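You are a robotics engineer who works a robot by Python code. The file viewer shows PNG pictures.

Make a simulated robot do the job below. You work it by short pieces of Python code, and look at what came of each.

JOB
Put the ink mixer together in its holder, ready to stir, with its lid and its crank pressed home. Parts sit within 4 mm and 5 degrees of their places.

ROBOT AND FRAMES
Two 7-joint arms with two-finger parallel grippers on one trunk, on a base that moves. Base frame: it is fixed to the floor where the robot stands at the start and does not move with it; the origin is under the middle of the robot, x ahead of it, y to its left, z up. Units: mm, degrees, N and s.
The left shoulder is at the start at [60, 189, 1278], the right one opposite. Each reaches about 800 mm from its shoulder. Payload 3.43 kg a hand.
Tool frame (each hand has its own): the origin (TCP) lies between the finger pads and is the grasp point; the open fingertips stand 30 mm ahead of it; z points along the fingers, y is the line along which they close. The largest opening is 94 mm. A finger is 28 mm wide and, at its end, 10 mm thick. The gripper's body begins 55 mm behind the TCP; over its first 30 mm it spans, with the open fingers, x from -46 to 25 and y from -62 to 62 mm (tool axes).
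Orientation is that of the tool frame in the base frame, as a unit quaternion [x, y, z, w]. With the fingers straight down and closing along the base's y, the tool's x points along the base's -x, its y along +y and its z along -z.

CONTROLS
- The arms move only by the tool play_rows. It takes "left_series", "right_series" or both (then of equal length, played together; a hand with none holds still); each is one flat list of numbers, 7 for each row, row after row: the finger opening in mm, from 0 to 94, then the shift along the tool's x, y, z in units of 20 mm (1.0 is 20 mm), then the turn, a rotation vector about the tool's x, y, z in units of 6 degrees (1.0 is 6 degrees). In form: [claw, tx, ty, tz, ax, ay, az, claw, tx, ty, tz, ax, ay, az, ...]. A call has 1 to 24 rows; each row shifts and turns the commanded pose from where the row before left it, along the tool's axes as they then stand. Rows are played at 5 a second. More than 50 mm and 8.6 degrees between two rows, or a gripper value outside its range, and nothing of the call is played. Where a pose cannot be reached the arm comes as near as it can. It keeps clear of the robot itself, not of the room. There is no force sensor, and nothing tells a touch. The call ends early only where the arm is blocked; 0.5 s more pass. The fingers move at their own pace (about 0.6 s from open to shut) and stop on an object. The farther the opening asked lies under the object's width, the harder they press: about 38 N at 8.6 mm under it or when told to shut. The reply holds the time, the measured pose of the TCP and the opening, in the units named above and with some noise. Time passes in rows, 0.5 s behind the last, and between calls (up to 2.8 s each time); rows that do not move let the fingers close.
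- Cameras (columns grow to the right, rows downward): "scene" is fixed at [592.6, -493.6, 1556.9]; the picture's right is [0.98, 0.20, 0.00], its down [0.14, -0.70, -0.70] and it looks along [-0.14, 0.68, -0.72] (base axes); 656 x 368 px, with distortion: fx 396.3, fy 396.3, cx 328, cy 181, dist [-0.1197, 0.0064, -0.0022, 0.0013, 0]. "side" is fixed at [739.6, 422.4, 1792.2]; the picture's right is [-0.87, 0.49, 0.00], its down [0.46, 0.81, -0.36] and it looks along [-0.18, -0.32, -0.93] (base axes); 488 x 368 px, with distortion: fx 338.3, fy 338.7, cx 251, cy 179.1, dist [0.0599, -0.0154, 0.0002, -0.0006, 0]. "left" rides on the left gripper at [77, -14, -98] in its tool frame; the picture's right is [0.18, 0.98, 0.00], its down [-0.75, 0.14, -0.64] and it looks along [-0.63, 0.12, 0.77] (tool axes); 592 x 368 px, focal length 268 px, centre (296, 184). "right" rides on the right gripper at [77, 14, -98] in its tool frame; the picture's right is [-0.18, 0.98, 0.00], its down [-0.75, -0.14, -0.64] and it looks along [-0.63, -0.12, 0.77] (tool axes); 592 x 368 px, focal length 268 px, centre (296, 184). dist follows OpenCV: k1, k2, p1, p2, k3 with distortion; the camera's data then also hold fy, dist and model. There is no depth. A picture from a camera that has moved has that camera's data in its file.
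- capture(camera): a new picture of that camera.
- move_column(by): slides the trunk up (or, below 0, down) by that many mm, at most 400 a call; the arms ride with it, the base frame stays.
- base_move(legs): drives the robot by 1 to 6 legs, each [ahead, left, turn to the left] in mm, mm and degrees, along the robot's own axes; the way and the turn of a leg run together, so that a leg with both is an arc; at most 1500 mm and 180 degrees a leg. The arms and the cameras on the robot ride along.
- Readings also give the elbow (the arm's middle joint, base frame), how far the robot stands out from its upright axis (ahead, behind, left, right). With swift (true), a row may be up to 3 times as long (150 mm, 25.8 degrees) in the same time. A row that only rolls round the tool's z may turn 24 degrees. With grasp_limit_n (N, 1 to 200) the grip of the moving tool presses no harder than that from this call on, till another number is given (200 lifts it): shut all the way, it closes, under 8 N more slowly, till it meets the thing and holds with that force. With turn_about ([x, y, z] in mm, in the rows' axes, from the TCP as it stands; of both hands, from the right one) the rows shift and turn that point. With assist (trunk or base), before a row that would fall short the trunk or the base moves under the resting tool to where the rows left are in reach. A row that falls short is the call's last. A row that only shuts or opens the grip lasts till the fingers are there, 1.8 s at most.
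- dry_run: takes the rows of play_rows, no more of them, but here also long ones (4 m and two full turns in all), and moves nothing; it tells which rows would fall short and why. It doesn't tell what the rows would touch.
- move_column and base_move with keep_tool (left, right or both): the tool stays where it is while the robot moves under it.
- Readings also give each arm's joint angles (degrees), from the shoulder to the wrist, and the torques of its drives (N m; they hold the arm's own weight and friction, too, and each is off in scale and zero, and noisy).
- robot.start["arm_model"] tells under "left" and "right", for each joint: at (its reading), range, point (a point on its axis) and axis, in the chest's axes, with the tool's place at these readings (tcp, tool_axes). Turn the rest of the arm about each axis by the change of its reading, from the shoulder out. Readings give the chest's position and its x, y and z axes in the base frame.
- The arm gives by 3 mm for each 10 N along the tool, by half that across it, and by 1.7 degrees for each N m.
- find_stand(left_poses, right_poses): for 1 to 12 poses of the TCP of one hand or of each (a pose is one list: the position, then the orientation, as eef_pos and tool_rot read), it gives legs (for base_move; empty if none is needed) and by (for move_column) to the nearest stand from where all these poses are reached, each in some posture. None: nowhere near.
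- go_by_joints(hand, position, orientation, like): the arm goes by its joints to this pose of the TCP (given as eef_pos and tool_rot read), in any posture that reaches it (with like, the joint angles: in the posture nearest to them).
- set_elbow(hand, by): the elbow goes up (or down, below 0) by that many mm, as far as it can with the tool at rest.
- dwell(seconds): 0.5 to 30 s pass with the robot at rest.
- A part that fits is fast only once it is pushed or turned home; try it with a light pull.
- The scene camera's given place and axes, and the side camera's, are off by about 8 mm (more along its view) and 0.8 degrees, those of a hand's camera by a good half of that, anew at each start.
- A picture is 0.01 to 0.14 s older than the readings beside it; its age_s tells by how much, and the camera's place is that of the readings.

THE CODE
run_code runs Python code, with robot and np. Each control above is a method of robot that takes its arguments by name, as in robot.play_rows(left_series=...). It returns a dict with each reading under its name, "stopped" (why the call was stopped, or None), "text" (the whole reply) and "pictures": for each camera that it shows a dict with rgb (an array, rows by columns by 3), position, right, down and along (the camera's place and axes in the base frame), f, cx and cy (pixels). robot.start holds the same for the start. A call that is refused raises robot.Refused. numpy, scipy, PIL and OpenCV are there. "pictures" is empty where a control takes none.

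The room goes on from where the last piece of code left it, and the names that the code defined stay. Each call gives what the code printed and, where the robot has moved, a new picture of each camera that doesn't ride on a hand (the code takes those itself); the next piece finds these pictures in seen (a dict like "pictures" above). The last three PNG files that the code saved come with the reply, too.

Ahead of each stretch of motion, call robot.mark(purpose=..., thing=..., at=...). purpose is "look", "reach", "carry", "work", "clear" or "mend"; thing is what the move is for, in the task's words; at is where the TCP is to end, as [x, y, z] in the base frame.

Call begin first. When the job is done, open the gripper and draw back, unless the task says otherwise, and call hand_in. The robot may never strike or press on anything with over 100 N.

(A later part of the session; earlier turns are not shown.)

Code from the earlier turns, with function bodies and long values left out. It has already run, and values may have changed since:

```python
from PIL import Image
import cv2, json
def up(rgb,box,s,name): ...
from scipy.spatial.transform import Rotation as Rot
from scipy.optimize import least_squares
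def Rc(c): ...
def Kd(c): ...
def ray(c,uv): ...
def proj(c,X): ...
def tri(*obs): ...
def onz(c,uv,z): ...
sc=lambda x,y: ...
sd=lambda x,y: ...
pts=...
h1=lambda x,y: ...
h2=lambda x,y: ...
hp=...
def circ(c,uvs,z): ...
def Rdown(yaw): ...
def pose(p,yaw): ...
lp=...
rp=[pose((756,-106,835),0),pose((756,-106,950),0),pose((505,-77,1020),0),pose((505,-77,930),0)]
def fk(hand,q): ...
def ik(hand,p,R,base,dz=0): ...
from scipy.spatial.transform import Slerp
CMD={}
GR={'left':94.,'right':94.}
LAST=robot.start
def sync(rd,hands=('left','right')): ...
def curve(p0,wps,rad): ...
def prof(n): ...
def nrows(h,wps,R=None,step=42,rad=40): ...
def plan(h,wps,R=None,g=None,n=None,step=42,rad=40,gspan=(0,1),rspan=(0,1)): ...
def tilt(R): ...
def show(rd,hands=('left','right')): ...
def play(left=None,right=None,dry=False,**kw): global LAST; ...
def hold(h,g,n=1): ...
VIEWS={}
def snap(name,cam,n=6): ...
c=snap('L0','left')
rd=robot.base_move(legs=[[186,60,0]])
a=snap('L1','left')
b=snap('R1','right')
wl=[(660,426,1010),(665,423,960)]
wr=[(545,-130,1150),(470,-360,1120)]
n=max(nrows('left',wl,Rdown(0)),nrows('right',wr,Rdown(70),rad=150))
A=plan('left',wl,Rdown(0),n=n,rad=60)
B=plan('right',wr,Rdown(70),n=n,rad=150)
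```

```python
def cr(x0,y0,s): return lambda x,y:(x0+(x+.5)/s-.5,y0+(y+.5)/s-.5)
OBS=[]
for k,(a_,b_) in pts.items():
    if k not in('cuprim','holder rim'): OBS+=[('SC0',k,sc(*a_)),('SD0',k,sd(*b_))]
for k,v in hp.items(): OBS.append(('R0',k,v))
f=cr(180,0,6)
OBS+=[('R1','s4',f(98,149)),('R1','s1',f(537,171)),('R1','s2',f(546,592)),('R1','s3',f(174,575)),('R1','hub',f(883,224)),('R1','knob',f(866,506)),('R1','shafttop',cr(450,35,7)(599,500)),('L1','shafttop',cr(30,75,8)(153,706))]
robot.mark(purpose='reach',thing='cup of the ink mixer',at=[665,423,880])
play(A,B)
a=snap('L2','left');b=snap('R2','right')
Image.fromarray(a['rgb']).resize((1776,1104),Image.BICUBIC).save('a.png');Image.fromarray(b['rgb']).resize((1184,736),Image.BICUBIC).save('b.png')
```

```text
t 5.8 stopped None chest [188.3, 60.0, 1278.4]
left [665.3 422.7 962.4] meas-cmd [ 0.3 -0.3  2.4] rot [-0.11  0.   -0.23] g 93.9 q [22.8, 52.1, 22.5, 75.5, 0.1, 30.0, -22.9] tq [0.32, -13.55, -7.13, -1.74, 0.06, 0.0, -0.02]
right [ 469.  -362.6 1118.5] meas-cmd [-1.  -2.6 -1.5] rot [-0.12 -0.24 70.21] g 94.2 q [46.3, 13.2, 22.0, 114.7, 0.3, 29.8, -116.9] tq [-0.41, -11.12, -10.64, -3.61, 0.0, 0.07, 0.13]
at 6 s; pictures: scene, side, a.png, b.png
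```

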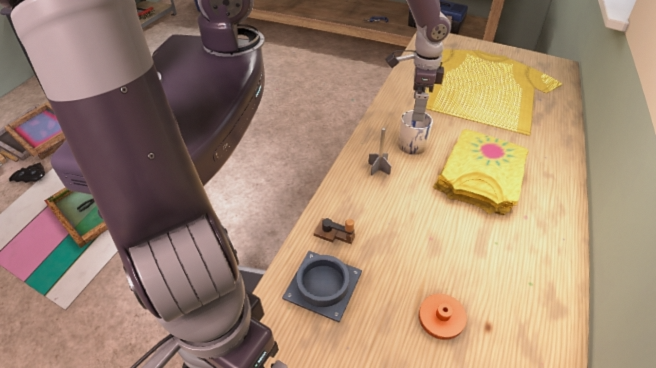

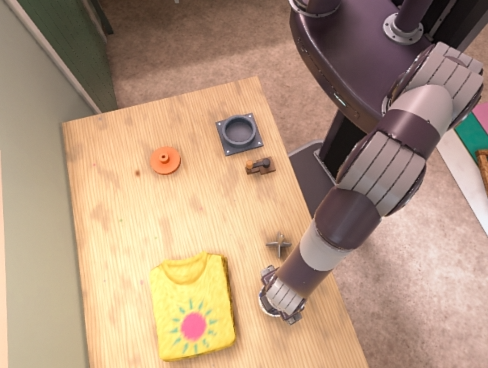

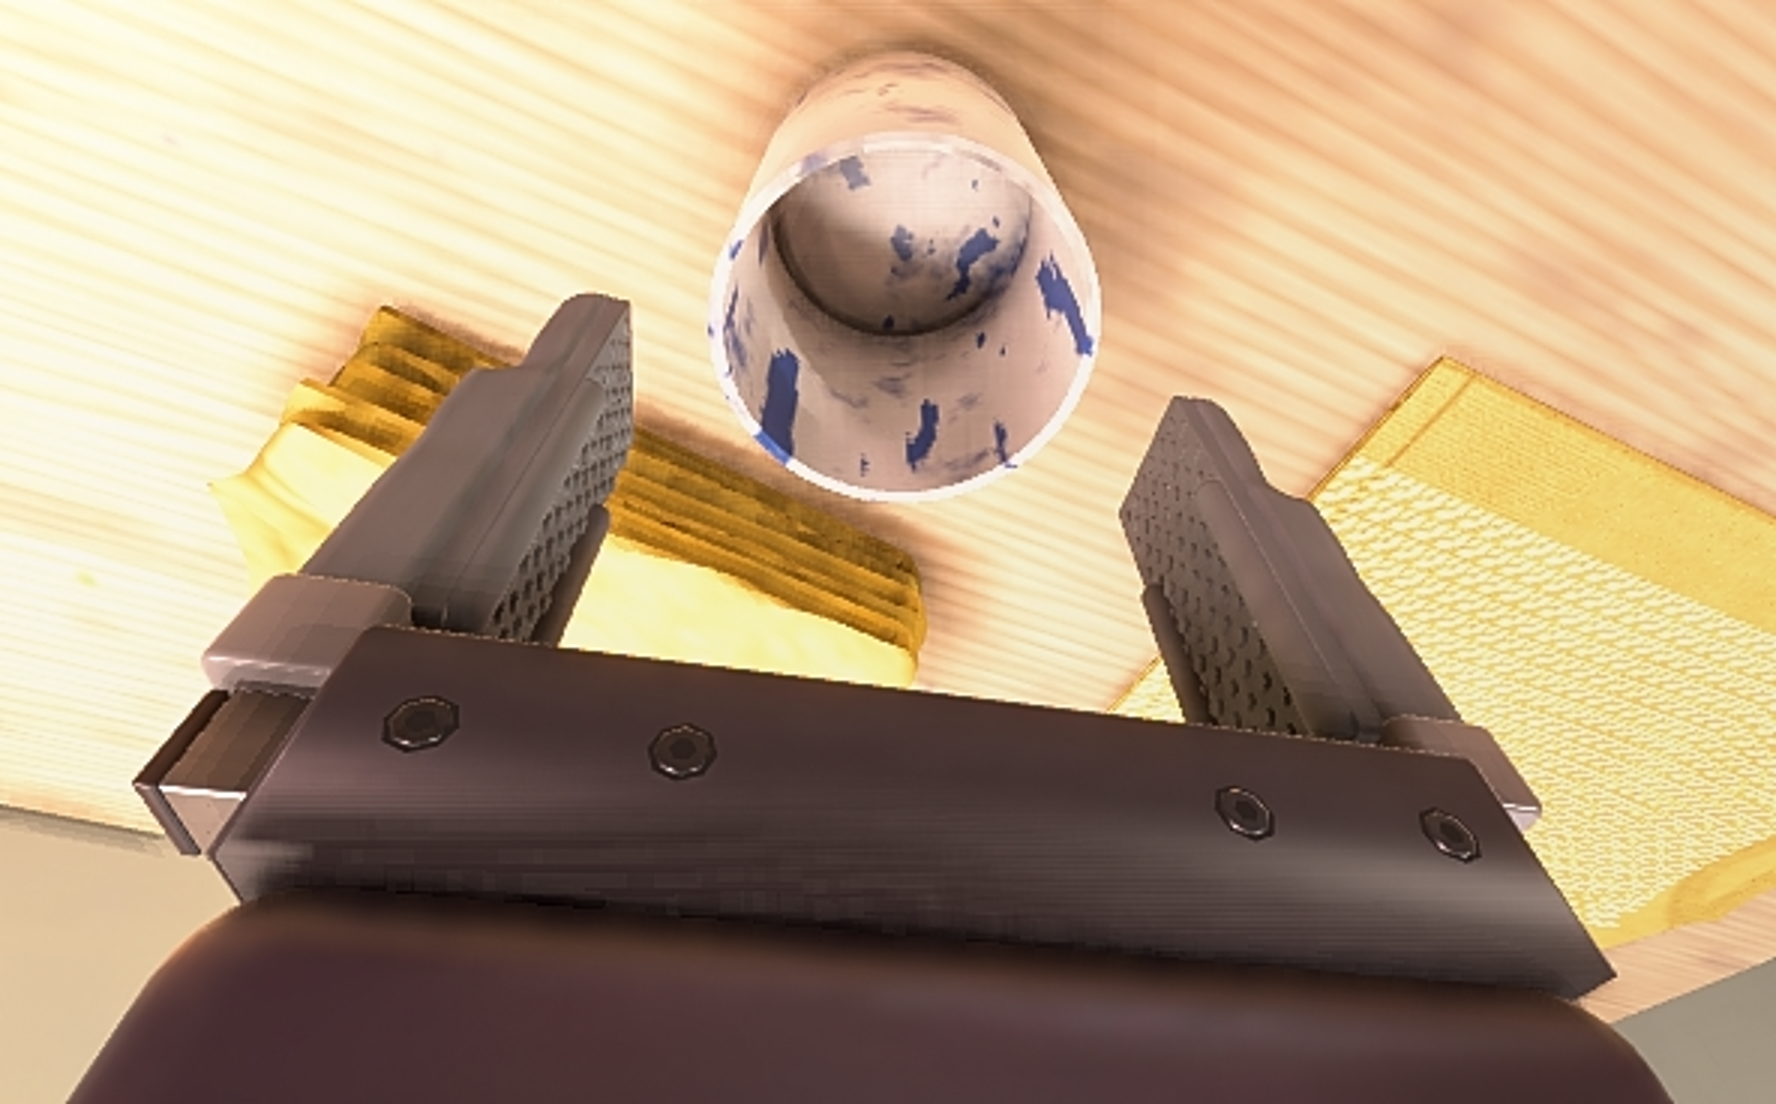

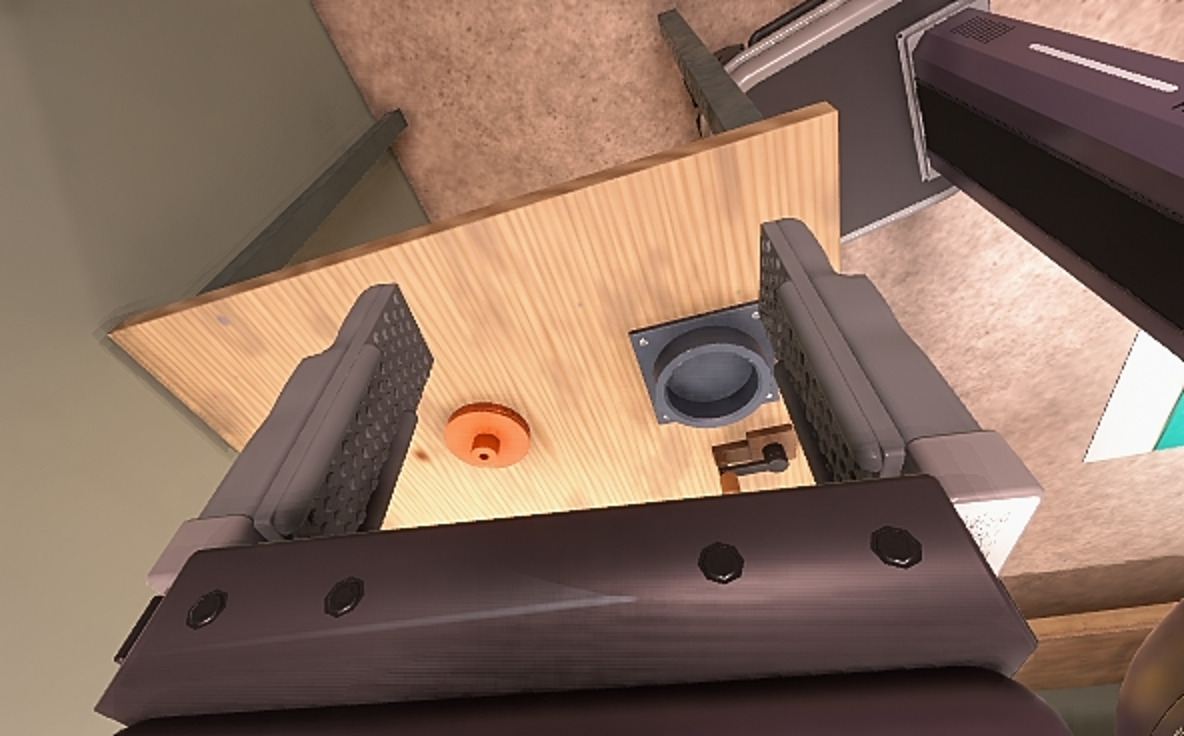

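```python
READ={'R0':robot.start,'L0':robot.start,'L1':rd,'R1':rd,'L2':LAST,'R2':LAST}
def mount_of(n):
    c=VIEWS[n];h=c['cam'];x=READ[n];R=Rot.from_quat(x[h+'_tool_rot'])
    return R.inv().apply(c['position']-np.array(x[h+'_eef_pos'])),R.inv()*Rot.from_matrix(Rc(c).T)
for n in READ:
    t,Rm=mount_of(n);print(n,t,Rm.as_rotvec(degrees=True),VIEWS[n]['sd'])
MT={}
for h,ns in (('left',['L0','L1','L2']),('right',['R0','R1','R2'])):
    ms=[mount_of(n) for n in ns];MT[h]=(np.mean([m[0] for m in ms],0),Rot.concatenate([m[1] for m in ms]).mean())
def toolcam(h):
    t,Rm=MT[h];M=Rm.as_matrix();return dict(position=t,right=M[:,0],down=M[:,1],along=M[:,2],f=268.1,cx=296.,cy=184.)
def over(rgb,box,s,name,curves=(),dots=()):
    im=np.array(Image.fromarray(rgb).crop(box).resize(((box[2]-box[0])*s,(box[3]-box[1])*s),Image.BICUBIC))
    T=lambda u:(np.array(u)-box[:2]+.5)*s-.5
    for cu in curves:
        for u in T(cu): cv2.circle(im,tuple(int(round(v)) for v in u),1,(0,255,0),-1)
    for u in dots: cv2.drawMarker(im,tuple(int(round(v)) for v in T(u)),(255,0,0),cv2.MARKER_CROSS,10,1)
    if name: Image.fromarray(im).save(name)
    return im
tips=[(x,y,30) for x in(-14,14) for y in(-47,47)]
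over(VIEWS['L2']['rgb'],(160,80,440,220),6,'a.png',dots=proj(toolcam('left'),tips))
over(VIEWS['R2']['rgb'],(160,90,440,230),6,'b.png',dots=proj(toolcam('right'),tips))
```

```text
R0 [ 76.1   14.61 -98.06] [-29.01 -34.6   96.07] [0. 0. 0.]
L0 [ 76.9  -13.59 -97.55] [-33.34 -27.43  75.94] [0. 0. 0.]
L1 [ 76.95 -13.61 -98.77] [-33.16 -27.46  76.01] [0. 0. 0.]
R1 [ 77.16  14.49 -98.48] [-28.93 -35.05  96.03] [0. 0. 0.]
L2 [ 76.34 -14.7  -97.07] [-33.3  -27.53  75.9 ] [0. 0. 0.]
R2 [ 75.15  14.69 -99.02] [-28.91 -34.86  96.07] [0. 0. 0.]
at 6 s; pictures: a.png, b.png
```

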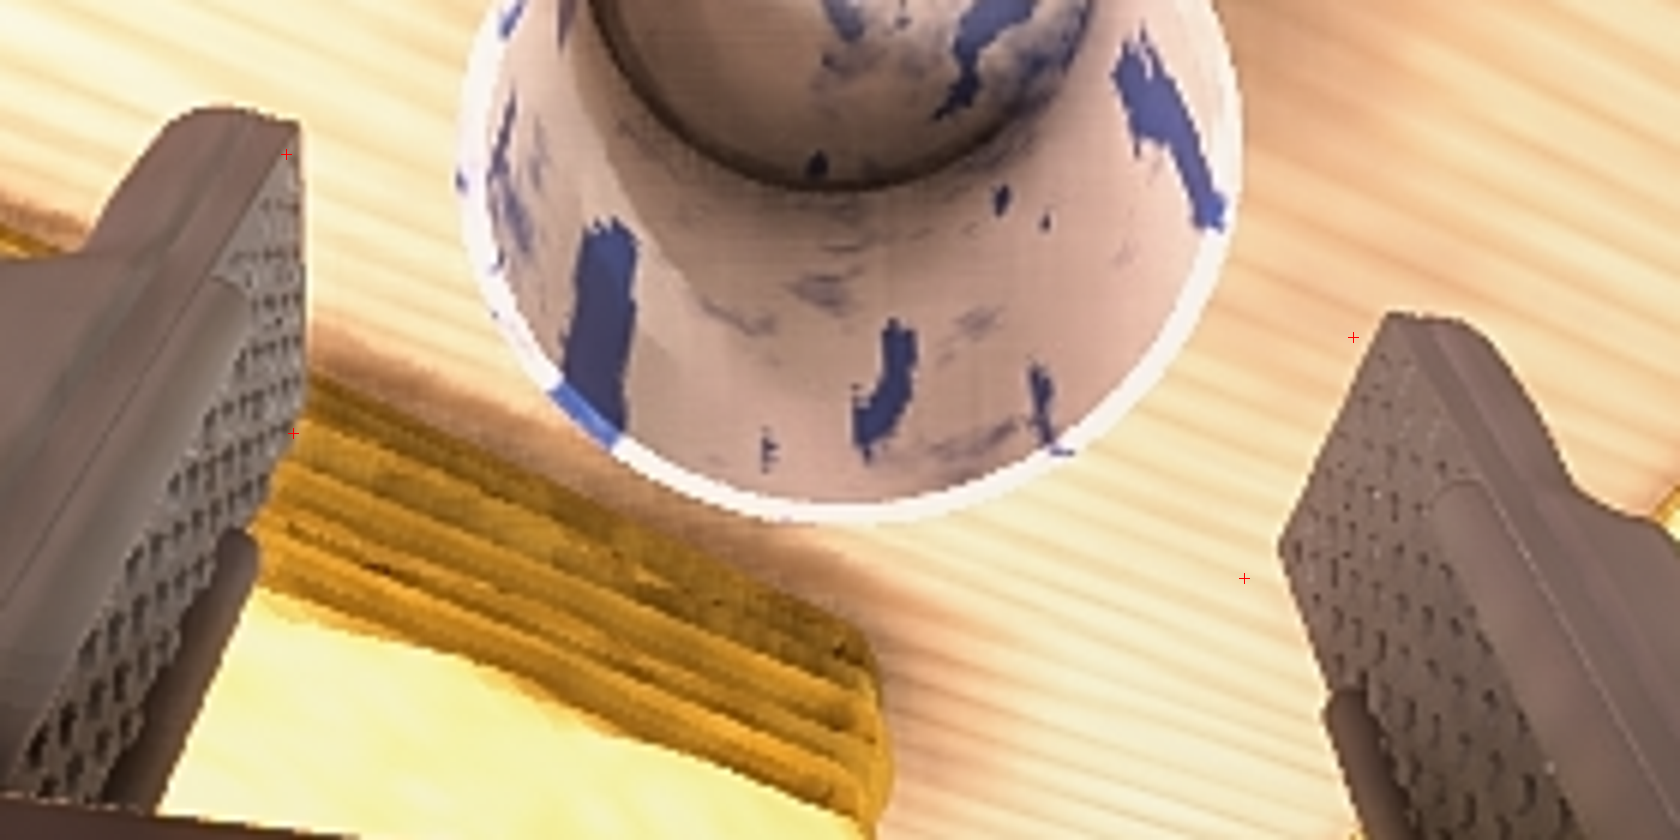

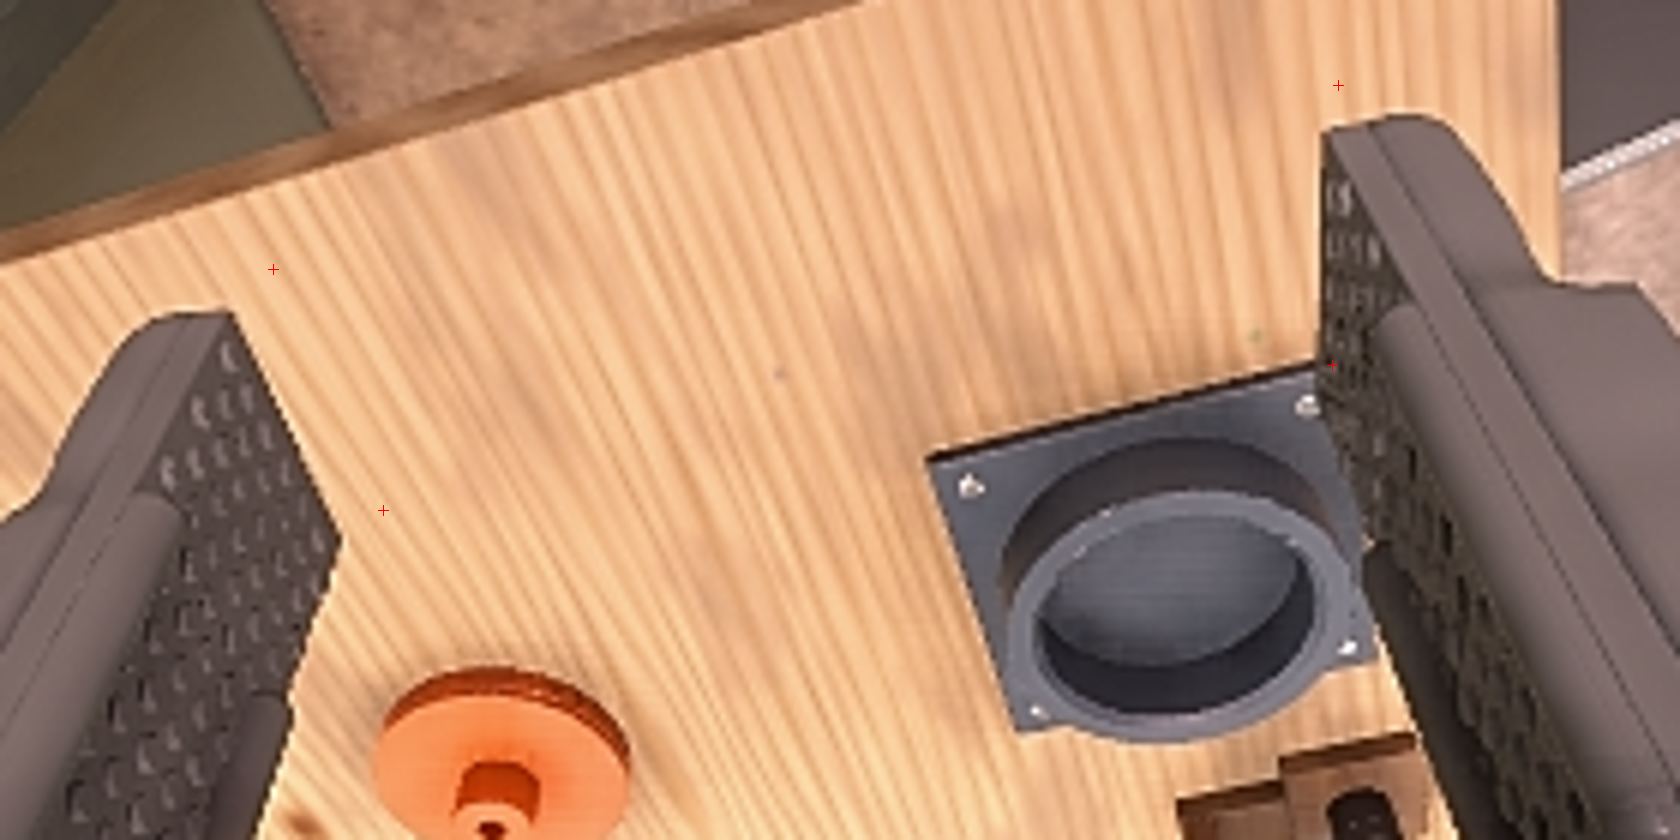

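```python
fl=cr(160,80,6);fr=cr(160,90,6);f3=cr(0,0,3);f2=cr(0,0,2)
GOBS=[('left','t+-',fl(299,122)),('left','t++',fl(1388,313)),('left','t-+',fl(1279,545)),('right','t+-',fr(230,311)),('right','t--',fr(343,542)),('right','t++',fr(1323,133))]
GOBS+=[('left',k,f3(*u)) for k,u in zip(['a-','b-','b+','a+'],[(421,724),(682,751),(1244,812),(1450,834)])]
GOBS+=[('right',k,f2(*u)) for k,u in zip(['a-','b-','b+','a+'],[(207,608),(344,596),(721,563),(896,547)])]
OBS+=[('R2','s3',fr(970,486)),('R2','s4',fr(1308,405)),('R2','s1',fr(1347,646)),('R2','s2',fr(1039,711)),('R2','lidhole',fr(490,829)),('R2','knot',f2(421,455)),('R2','hub',f2(779,465)),
 ('R1','lidhole',f2(519,1125-736)),('R1','knot',f2(538,1162-736)),('R1','pink',f2(699,1058-736))]
f7=cr(450,35,7);f6=cr(180,0,6)
COBS=[('L2','cup',[fl(*u) for u in [(455,170),(470,50),(552,392),(611,452),(840,525),(1000,489),(1160,365),(1226,236),(1244,140),(1225,20)]]+[f3(905,131),f3(800,161),f3(1010,162)]),
 ('SD0','cup',[sd(644,1015),sd(819,1015),sd(731,921),sd(731,1110)]),('SC0','cup',[sc(567,113),sc(691,119),sc(627,78),sc(631,155)]),
 ('R1','cup',[f7(*u) for u in [(672,780),(720,678),(800,606),(905,541),(990,508),(790,861),(900,838),(990,794),(700,838)]]),
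 ('R0','cup',[h2(*u) for u in [(534,607),(600,527),(700,478),(790,463),(620,653),(720,630),(810,575)]]),
 ('R0','ring',[h1(101,380),h1(441,380),h1(275,232),h1(272,510)]),('R1','ring',[f6(100,360),f6(542,425),f6(300,172),f6(350,631),f6(180,216),f6(470,265)]),
 ('R2','ring',[fr(1007,640),fr(1361,595),fr(1200,490),fr(1165,744)])]
PT={k:tri(*[(VIEWS[v],u) for v,kk,u in OBS if kk==k])[0] for k in set(o[1] for o in OBS)}
CI={'cup':np.array([666,423,890,44.]),'ring':np.array([505,-77,824,55.5])}
CAL={k:np.zeros(6) for k in('left','right','scene','side')};GP=np.array([13.5,30,25,-55,45,25.]);DV={}
def corr(c,d):
    M=Rc(c).T;M2=M@Rot.from_rotvec(np.radians(d[3:])).as_matrix();o=dict(c);o['position']=np.array(c['position'])+M@d[:3]
    o['right'],o['down'],o['along']=M2.T;return o
def V(n): return corr(VIEWS[n],CAL[VIEWS[n]['cam']]+DV.get(n,0))
def TC(h): return corr(toolcam(h),CAL[h])
def gpt(k,g):
    s={'+':1,'-':-1}
    if k[0]=='t': return (s[k[1]]*g[0],s[k[2]]*47,g[1])
    return (g[2],s[k[1]]*(g[4] if k[0]=='a' else g[5]),g[3])
def rays(c,uvs):
    K,d=Kd(c);p=cv2.undistortPoints(np.array(uvs,float)[:,None],K,d)[:,0];return np.c_[p,np.ones(len(p))]@Rc(c)
def cres(c,uvs,q):
    v=rays(c,uvs);t=(q[2]-c['position'][2])/v[:,2];Q=c['position']+v*t[:,None];d=Q[:,:2]-q[:2];nr=np.linalg.norm(d,axis=1);e=d/nr[:,None]
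    on=np.c_[q[:2]+e*q[3],np.full(len(e),q[2])];u0=proj(c,on);tg=proj(c,on+np.c_[-e[:,1],e[:,0],0*nr]*.1)-u0;tg/=np.linalg.norm(tg,axis=1)[:,None]
    w=np.array(uvs)-u0;return w[:,0]*tg[:,1]-w[:,1]*tg[:,0]
EXTRA=[]
def bundle(verbose=True):
    global GP
    for k in set(o[1] for o in OBS):
        if k not in PT: PT[k]=tri(*[(V(v),u) for v,kk,u in OBS if kk==k])[0]
    ck=list(CAL);pk=sorted(PT);ik_=list(CI);vs=sorted(set([o[0] for o in OBS]+[o[0] for o in COBS]));vk=[v for v in vs if VIEWS[v]['cam'] in('left','right')]
    x0=np.r_[np.concatenate([CAL[k] for k in ck]),GP,np.concatenate([PT[k] for k in pk]),np.concatenate([CI[k] for k in ik_]),np.concatenate([DV.get(k,np.zeros(6)) for k in vk])]
    def un(x):
        i=0;C={k:x[6*j:6*j+6] for j,k in enumerate(ck)};i=24;g=x[i:i+6];i+=6
        Pp={k:x[i+3*j:i+3*j+3] for j,k in enumerate(pk)};i+=3*len(pk);I={k:x[i+4*j:i+4*j+4] for j,k in enumerate(ik_)};i+=4*len(ik_)
        return C,g,Pp,I,{k:x[i+6*j:i+6*j+6] for j,k in enumerate(vk)}
    def res(x,lab=False):
        C,g,Pp,I,D=un(x);cs={v:corr(VIEWS[v],C[VIEWS[v]['cam']]+D.get(v,0)) for v in vs};r=[];L=[]
        for v,k,u in OBS: r.append((proj(cs[v],Pp[k])[0]-u)/.35);L.append((v,k))
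        for v,k,us in COBS: r.append(cres(cs[v],us,I[k])/.5);L.append((v,k))
        tc={h:corr(toolcam(h),C[h]) for h in('left','right')}
        for h,k,u in GOBS: r.append((proj(tc[h],gpt(k,g))[0]-u)/.5);L.append((h,k))
        for k in ck: r.append(C[k]/(np.r_[3,3,3,.35,.35,.35] if k in tc else np.r_[6,6,9,.6,.6,.6]));L.append(('prior',k))
        for k in vk: r.append(D[k]/np.r_[.25,.25,.25,.04,.04,.04]);L.append(('pose',k))
        r.append((g[:4]-[14,30,25,-60])/[.7,1,2,20]);L.append(('g',''))
        for e in EXTRA: r.append(np.atleast_1d(e(Pp,I)));L.append(('extra',''))
        return (r,L) if lab else np.concatenate(r)
    s=least_squares(res,x0,loss='soft_l1',f_scale=2);C,GP,Pp,I,D=un(s.x);CAL.update(C);PT.update(Pp);CI.update(I);DV.update(D)
    cov=np.linalg.pinv(s.jac.T@s.jac);sC,sg,sP,sI,_=un(np.sqrt(np.diag(cov)))
    if verbose:
        print('rms',np.sqrt(np.mean(s.fun**2)))
        for k in ck: print(k,CAL[k],'+-',sC[k])
        print('g',GP)
        for k in pk: print(k,PT[k],'+-',sP[k])
        for k in ik_: print(k,CI[k],'+-',sI[k])
        for r_,l in zip(*res(s.x,True)):
            if np.abs(r_).max()>2.5: print('big',l,r_)
bundle()
def toolpose(n):
    c=VIEWS[n];t,Rm=MT[c['cam']];R=Rot.from_matrix(Rc(c).T)*Rm.inv();return c['position']-R.apply(t),R
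for n in READ: p,R=toolpose(n);print(n,p,(R*Rdown(0).inv()).as_rotvec(degrees=True))
```

```text
rms 0.7072612707192015
left [-2.62  2.34  2.67 -0.14  0.1   0.1 ] +- [0.3  0.72 0.82 0.15 0.13 0.08]
right [ 2.62 -5.3   3.46 -0.61  0.04 -0.29] +- [0.23 0.69 0.81 0.1  0.06 0.06]
scene [ 4.18 -4.19  5.26 -0.01  0.39  0.61] +- [4.   3.26 1.94 0.2  0.24 0.15]
side [-1.78  1.52 -1.08  0.06  0.23  0.38] +- [3.86 4.11 2.46 0.23 0.22 0.14]
g [ 13.3   29.38  23.68 -62.72  38.92  21.37]
hub [483.83  69.43 835.49] +- [0.53 0.57 1.52]
knob [538.31  57.44 861.12] +- [0.64 0.57 1.57]
knot [ 847.74 -109.73  800.21] +- [0.97 0.81 1.77]
lidhole [ 753.96 -103.19  835.14] +- [0.79 0.68 1.58]
pink [728.84  92.42 798.26] +- [0.85 0.73 1.67]
s1 [463.25  -9.78 807.24] +- [0.57 0.57 1.5 ]
s2 [566.88 -33.18 806.67] +- [0.62 0.62 1.56]
s3 [ 542.82 -136.31  806.73] +- [0.62 0.62 1.52]
s4 [ 440.04 -112.78  806.84] +- [0.57 0.6  1.45]
shafttop [583.19 305.54 937.29] +- [0.58 0.54 1.24]
cup [670.23 424.29 892.8   42.99] +- [0.54 0.39 1.31 0.21]
ring [503.06 -72.4  834.79  54.34] +- [0.62 0.57 1.48 0.28]
big ('L2', 'cup') [-0.18 -0.6   1.57 -0.49 -0.85  0.84  1.65  0.98 -1.23 -2.72  0.25  0.7
  1.76]
R0 [ 284.19  -31.19 1156.67] [-0.05  0.09  0.07]
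L0 [ 267.55  481.53 1063.69] [-0.16 -0.02  0.03]
L1 [ 454.46  540.   1063.95] [-0.17  0.08 -0.29]
R1 [ 469.15   27.09 1157.74] [-0.26  0.01 -0.27]
L2 [665.79 421.97 961.76] [-0.13 -0.07 -0.2 ]
R2 [ 469.32 -361.7  1118.99] [-0.16 -0.25 70.18]
at 6 s; pictures: none, as the robot has not moved
```

```python
robot.mark(purpose='reach',thing='cup of the ink mixer',at=[670,424,880])
play(plan('left',[(669.7,425,938),(669.7,425,878)],step=22,rad=12))
a=snap('L3','left');READ['L3']=LAST;print(toolpose('L3')[0])
def circle(q,n=120): t=np.linspace(0,2*np.pi,n);return np.c_[q[0]+q[3]*np.cos(t),q[1]+q[3]*np.sin(t),np.full(n,q[2])]
over(a['rgb'],(100,20,500,270),4,'a.png',curves=[proj(V('L3'),circle(CI['cup']))]);
```

```text
t 7.5 stopped None chest [188.4, 60.2, 1278.4]
left [668.9 426.1 878.4] meas-cmd [-0.8  1.1  0.4] rot [-0.11  0.   -0.23] g 93.9 q [23.0, 66.3, 22.1, 65.2, 0.1, 26.5, -23.1] tq [-0.47, -14.07, -6.83, -1.37, 0.07, -0.03, 0.09]
[668.3  425.3  879.73]
at 8 s; pictures: scene, side, a.png
```

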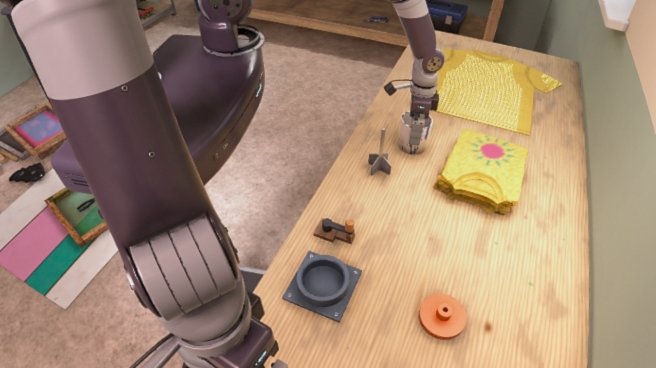

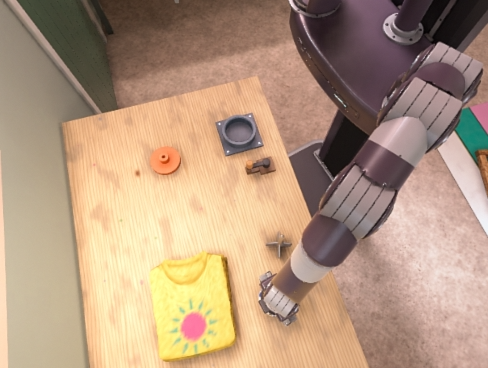

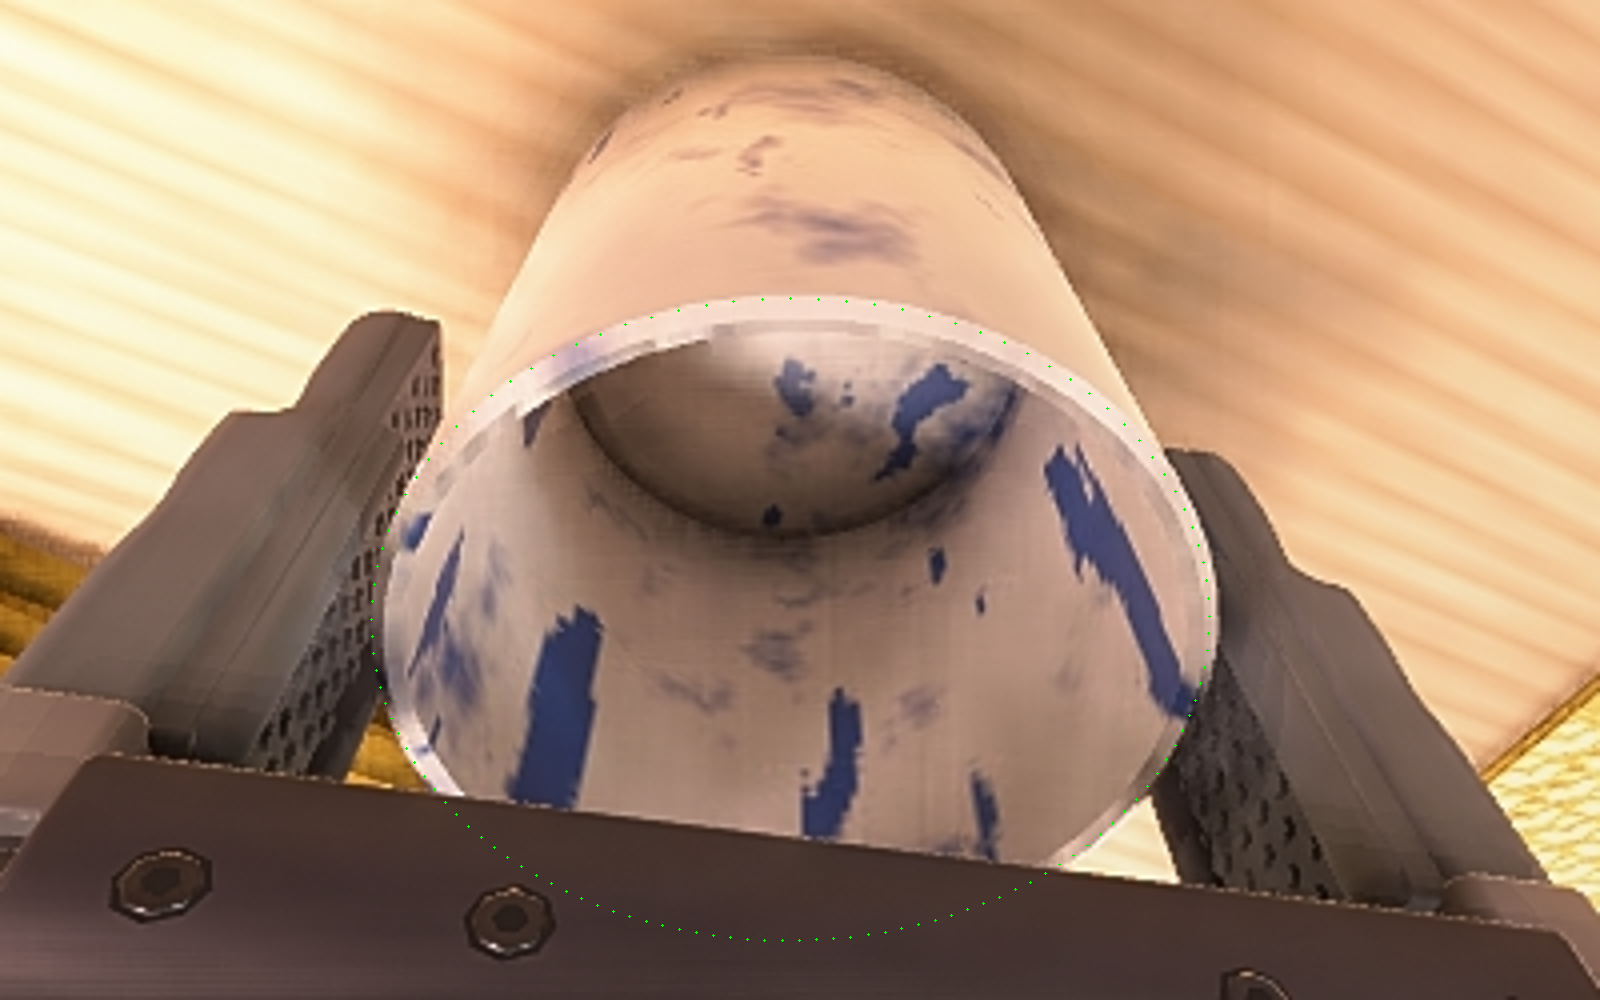

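```python
play(hold('left',79,2))
a=snap('L4','left');READ['L4']=LAST
robot.mark(purpose='carry',thing='cup into the holder',at=[503,-72,886])
A=plan('left',[(670,425,985),(682,285,990),(503,-72,990),(503,-72,940)],rad=55)
play(A,dry=True)
if LAST['left_gripper_width']>81:
    play(A)
    a=snap('L5','left');READ['L5']=LAST;b=snap('R3','right');print(toolpose('L5')[0])
    over(a['rgb'],(0,0,592,300),3,'a.png',curves=[proj(V('L5'),circle(CI['ring']))],dots=proj(V('L5'),[PT[k] for k in('s1','s2','s3','s4','hub','knob')]))
    over(b['rgb'],(290,130,420,260),7,'b.png')
```

```text
t 8.3 stopped None chest [188.4, 60.2, 1278.4]
left [669.7 425.2 878.7] meas-cmd [0.  0.2 0.7] rot [ 0.    0.11 -0.23] g 85.4 q [22.9, 66.3, 22.1, 65.2, 0.0, 26.5, -22.9] tq [-0.09, -14.65, -6.79, -1.3, 0.05, -0.06, 0.06]
every row is in reach
t 12.4 stopped None chest [186.4, 58.2, 1278.1]
left [502.8 -71.1 940.4] meas-cmd [-0.2  0.9  0.4] rot [ 0.    0.11 -0.11] g 85.4 q [-51.2, 47.6, 29.6, 82.1, 0.0, 20.7, 51.2] tq [-0.51, -13.41, -6.76, -0.87, 0.03, -0.12, 0.04]
[501.44 -72.41 940.46]
at 12 s; pictures: scene, side, a.png, b.png
```

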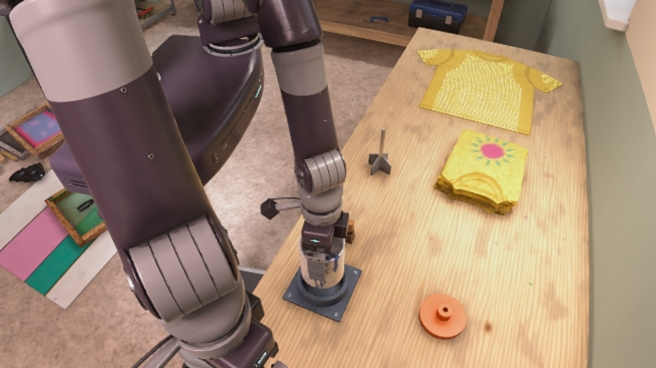

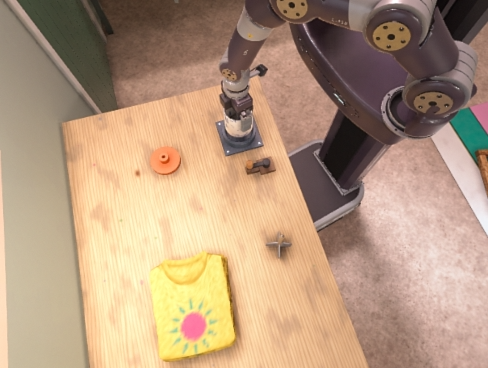

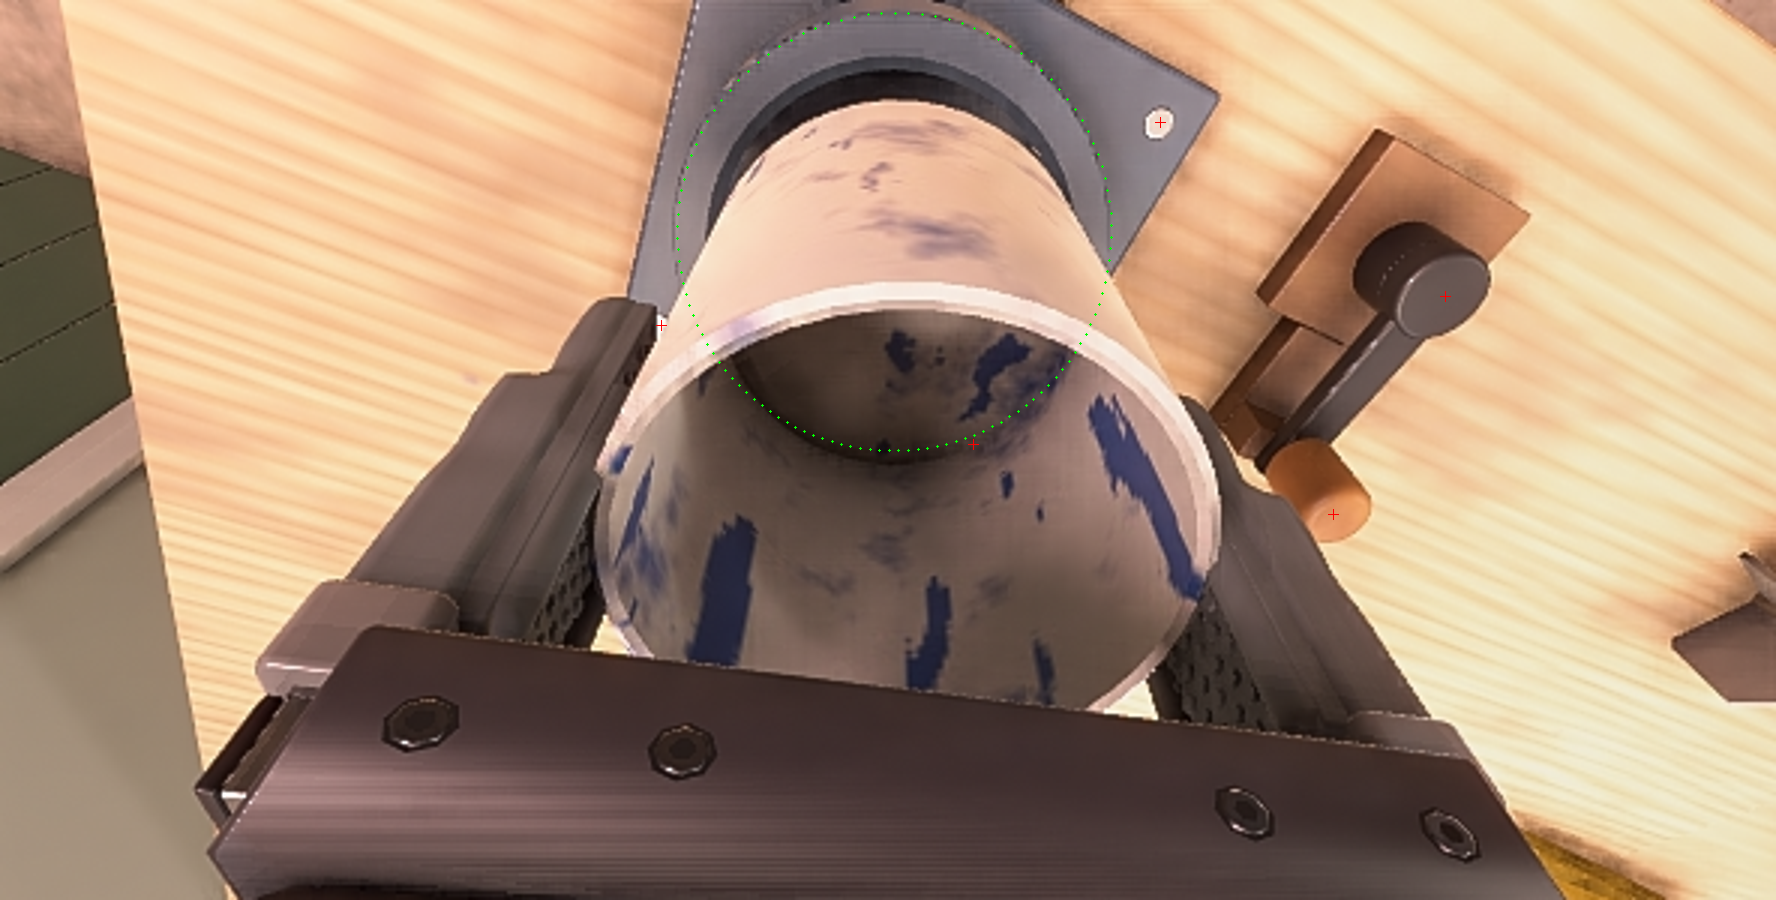

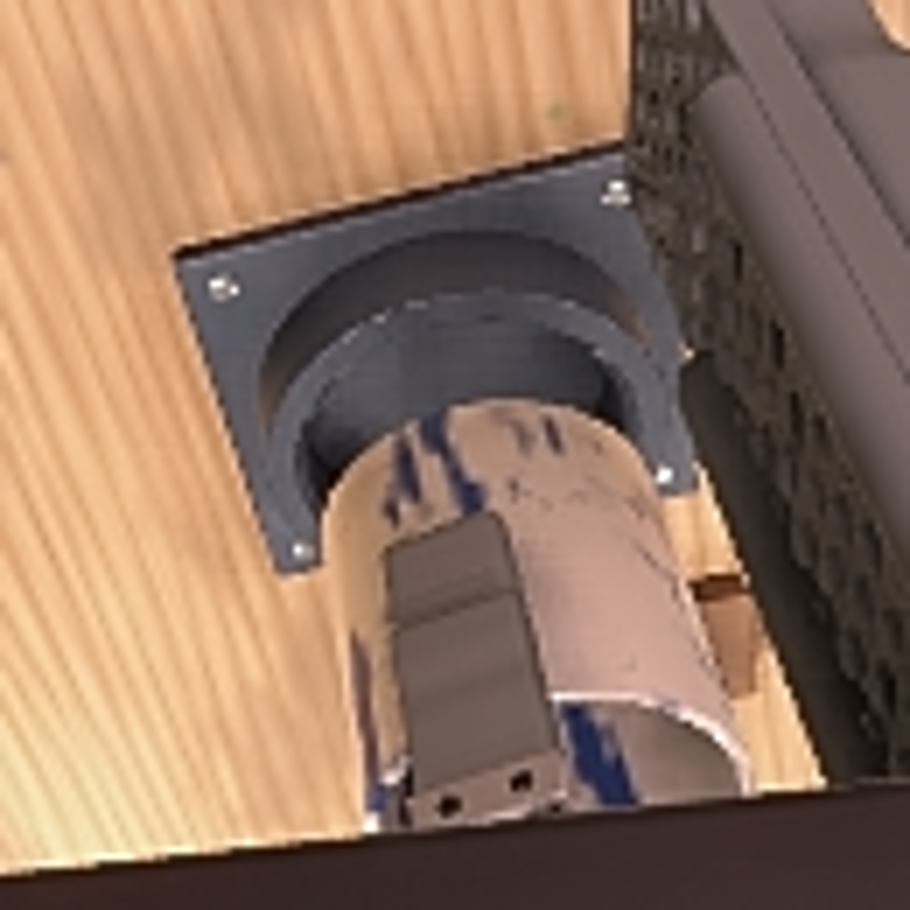

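```python
OBS+=[('L5','s1',f3(1159,123)),('L5','hub',f3(1443,296)),('L5','knob',f3(1336,516))]
f4=cr(100,20,4)
COBS+=[('L3','cup',[f4(*u) for u in [(790,294),(650,316),(520,374),(950,318),(1080,382),(1180,485),(1218,610),(1195,712),(1110,828),(381,640),(420,778)]]),
       ('L5','ring',[f3(*u) for u in [(673,230),(690,135),(750,60),(890,11),(1010,45),(1090,130),(1111,220)]])]
play(plan('left',[(503,-72.4,884)],step=12))
a=snap('L6','left');READ['L6']=LAST;b=snap('R4','right');print(toolpose('L6')[0])
over(a['rgb'],(100,0,500,250),4,'a.png',curves=[proj(V('L6'),circle(CI['ring']))],dots=proj(V('L6'),[PT[k] for k in('s1','s2','s3','s4','hub','knob')]))
over(b['rgb'],(290,130,420,260),7,'b.png');
```

```text
t 14.6 stopped stopped in row 7 (left hand): the arm was blocked; the commanded pose is now the measured one chest [186.6, 59.4, 1276.6]
left [504.1 -74.8 907.3] meas-cmd [ 1.1 -2.4 23.3] rot [ 0.8  -0.34 -0.46] g 83.5 q [-51.5, 53.8, 29.2, 77.1, -2.0, 20.2, 53.2] tq [-0.95, -12.01, -6.25, -1.31, 0.31, -0.66, 0.05]
[505.63 -75.11 908.49]
at 15 s; pictures: scene, side, a.png, b.png
```

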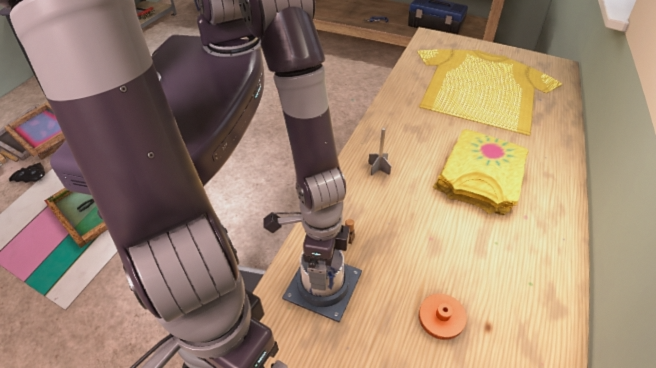

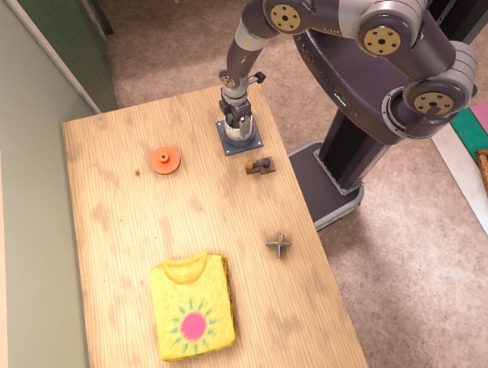

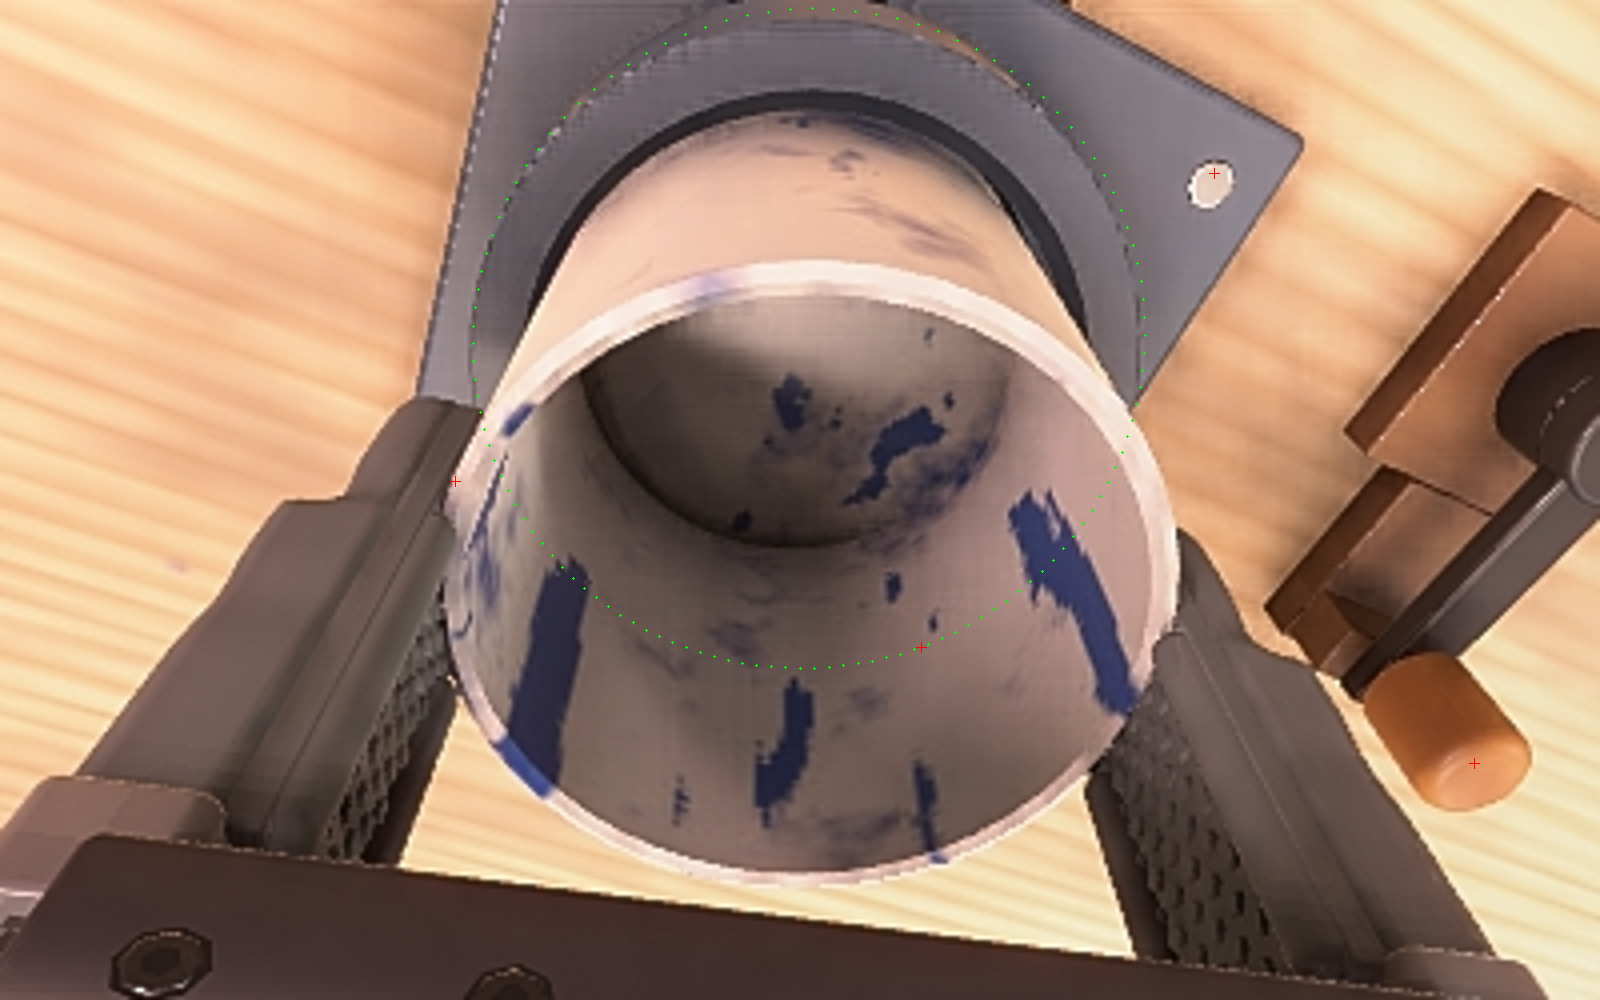

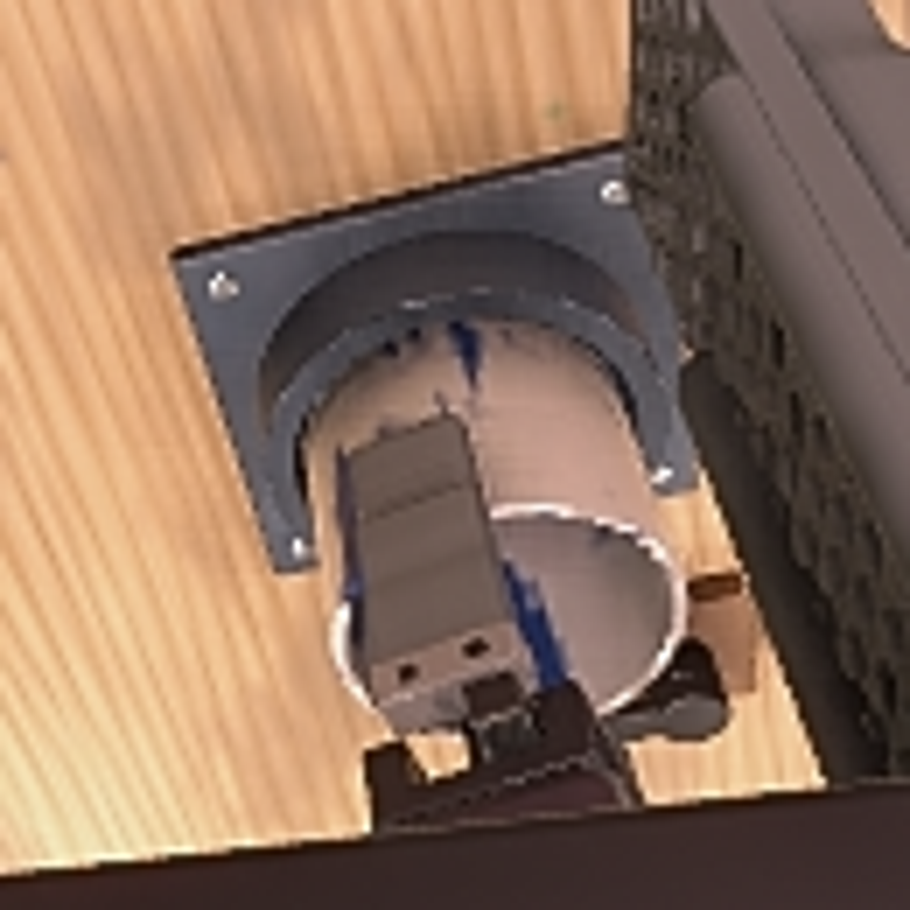

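```python
print(LAST['text'])
def circ3(cen,r,rv,n=720):
    t=np.linspace(0,2*np.pi,n);return np.array(cen)+Rot.from_rotvec(np.radians([rv[0],rv[1],0])).apply(np.c_[r*np.cos(t),r*np.sin(t),0*t])
def cdist(c,us,P3):
    U=proj(c,P3);us=np.array(us);j=np.argmin(((us[:,None]-U[None,:-1])**2).sum(2),1);tg=U[j+1]-U[j];tg/=np.linalg.norm(tg,axis=1)[:,None];w=us-U[j];return w[:,0]*tg[:,1]-w[:,1]*tg[:,0]
f=cr(100,0,4);g_=cr(290,130,7)
rim=[f(*u) for u in [(820,257),(700,274),(600,318),(505,400),(950,278),(1060,338),(1140,430),(1181,560),(1165,665),(1092,775),(950,862),(800,888),(650,862),(548,800),(495,742),(443,600)]]
rimR=[g_(*u) for u in [(520,504),(600,520),(665,560),(688,610),(660,672),(610,712),(332,640),(350,690)]]
DV['L6']=np.zeros(6)
s=least_squares(lambda x:np.r_[cdist(V('L6'),rim,circ3(x[:3],43,x[3:]))],[503,-72,905,0,0]);print(s.x,np.std(s.fun))
s=least_squares(lambda x:np.r_[cdist(V('R4'),rimR,circ3(x[:3],43,[0,0]))],[503,-72,905]);print(s.x,np.std(s.fun))
print('s1 seen from L6',onz(V('L6'),f(1211,184),PT['s1'][2]),PT['s1'])
a=snap('SC1','scene');b=snap('SD1','side')
up(a['rgb'],(270,220,380,330),8,'a.png');up(b['rgb'],(200,80,290,170),8,'b.png')
```

```text
time: 14.6
left_eef_pos: [504.1, -74.8, 907.3]
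left_tool_rot: [0.004, 1.0, 0.007, 0.003]
left_gripper_width: 83.5
left_joint angles: [-51.5, 53.8, 29.2, 77.1, -2.0, 20.2, 53.2]
left_joint torques: [-0.95, -12.01, -6.25, -1.31, 0.31, -0.66, 0.05]
left_elbow: [429.2, 23.1, 1357.8]
right_eef_pos: [469.1, -362.4, 1119.9]
right_tool_rot: [-0.575, 0.818, -0.001, 0.002]
right_gripper_width: 94.2
right_joint angles: [46.1, 13.1, 22.0, 114.7, 0.2, 30.0, -116.6]
right_joint torques: [-0.02, -10.58, -10.29, -3.74, 0.08, -0.02, 0.06]
right_elbow: [352.2, -242.4, 1542.7]
left joints allow a turn about the tool's z of: [220.0, -120.0]
trunk travel left (down, up): [-851.0, 139.0]
robot x, y, heading: [183.9, 61.2, -0.1]
stands out: [371.0, 246.0, 280.0, 516.0]
chest position: [186.6, 59.4, 1276.6]
chest axes: [[1.0, -0.0031, -0.0004], [0.0031, 1.0, 0.0006], [0.0004, -0.0006, 1.0]]
stopped in row 7 (left hand): the arm was blocked; the commanded pose is now the measured one
[504.27 -74.1  900.57   0.95  -1.51] 0.30279319838629404
[504.38 -71.87 899.73] 0.34912889908797884
s1 seen from L6 [464.95  -9.6  807.24] [463.25  -9.78 807.24]
at 15 s; pictures: a.png, b.png
```

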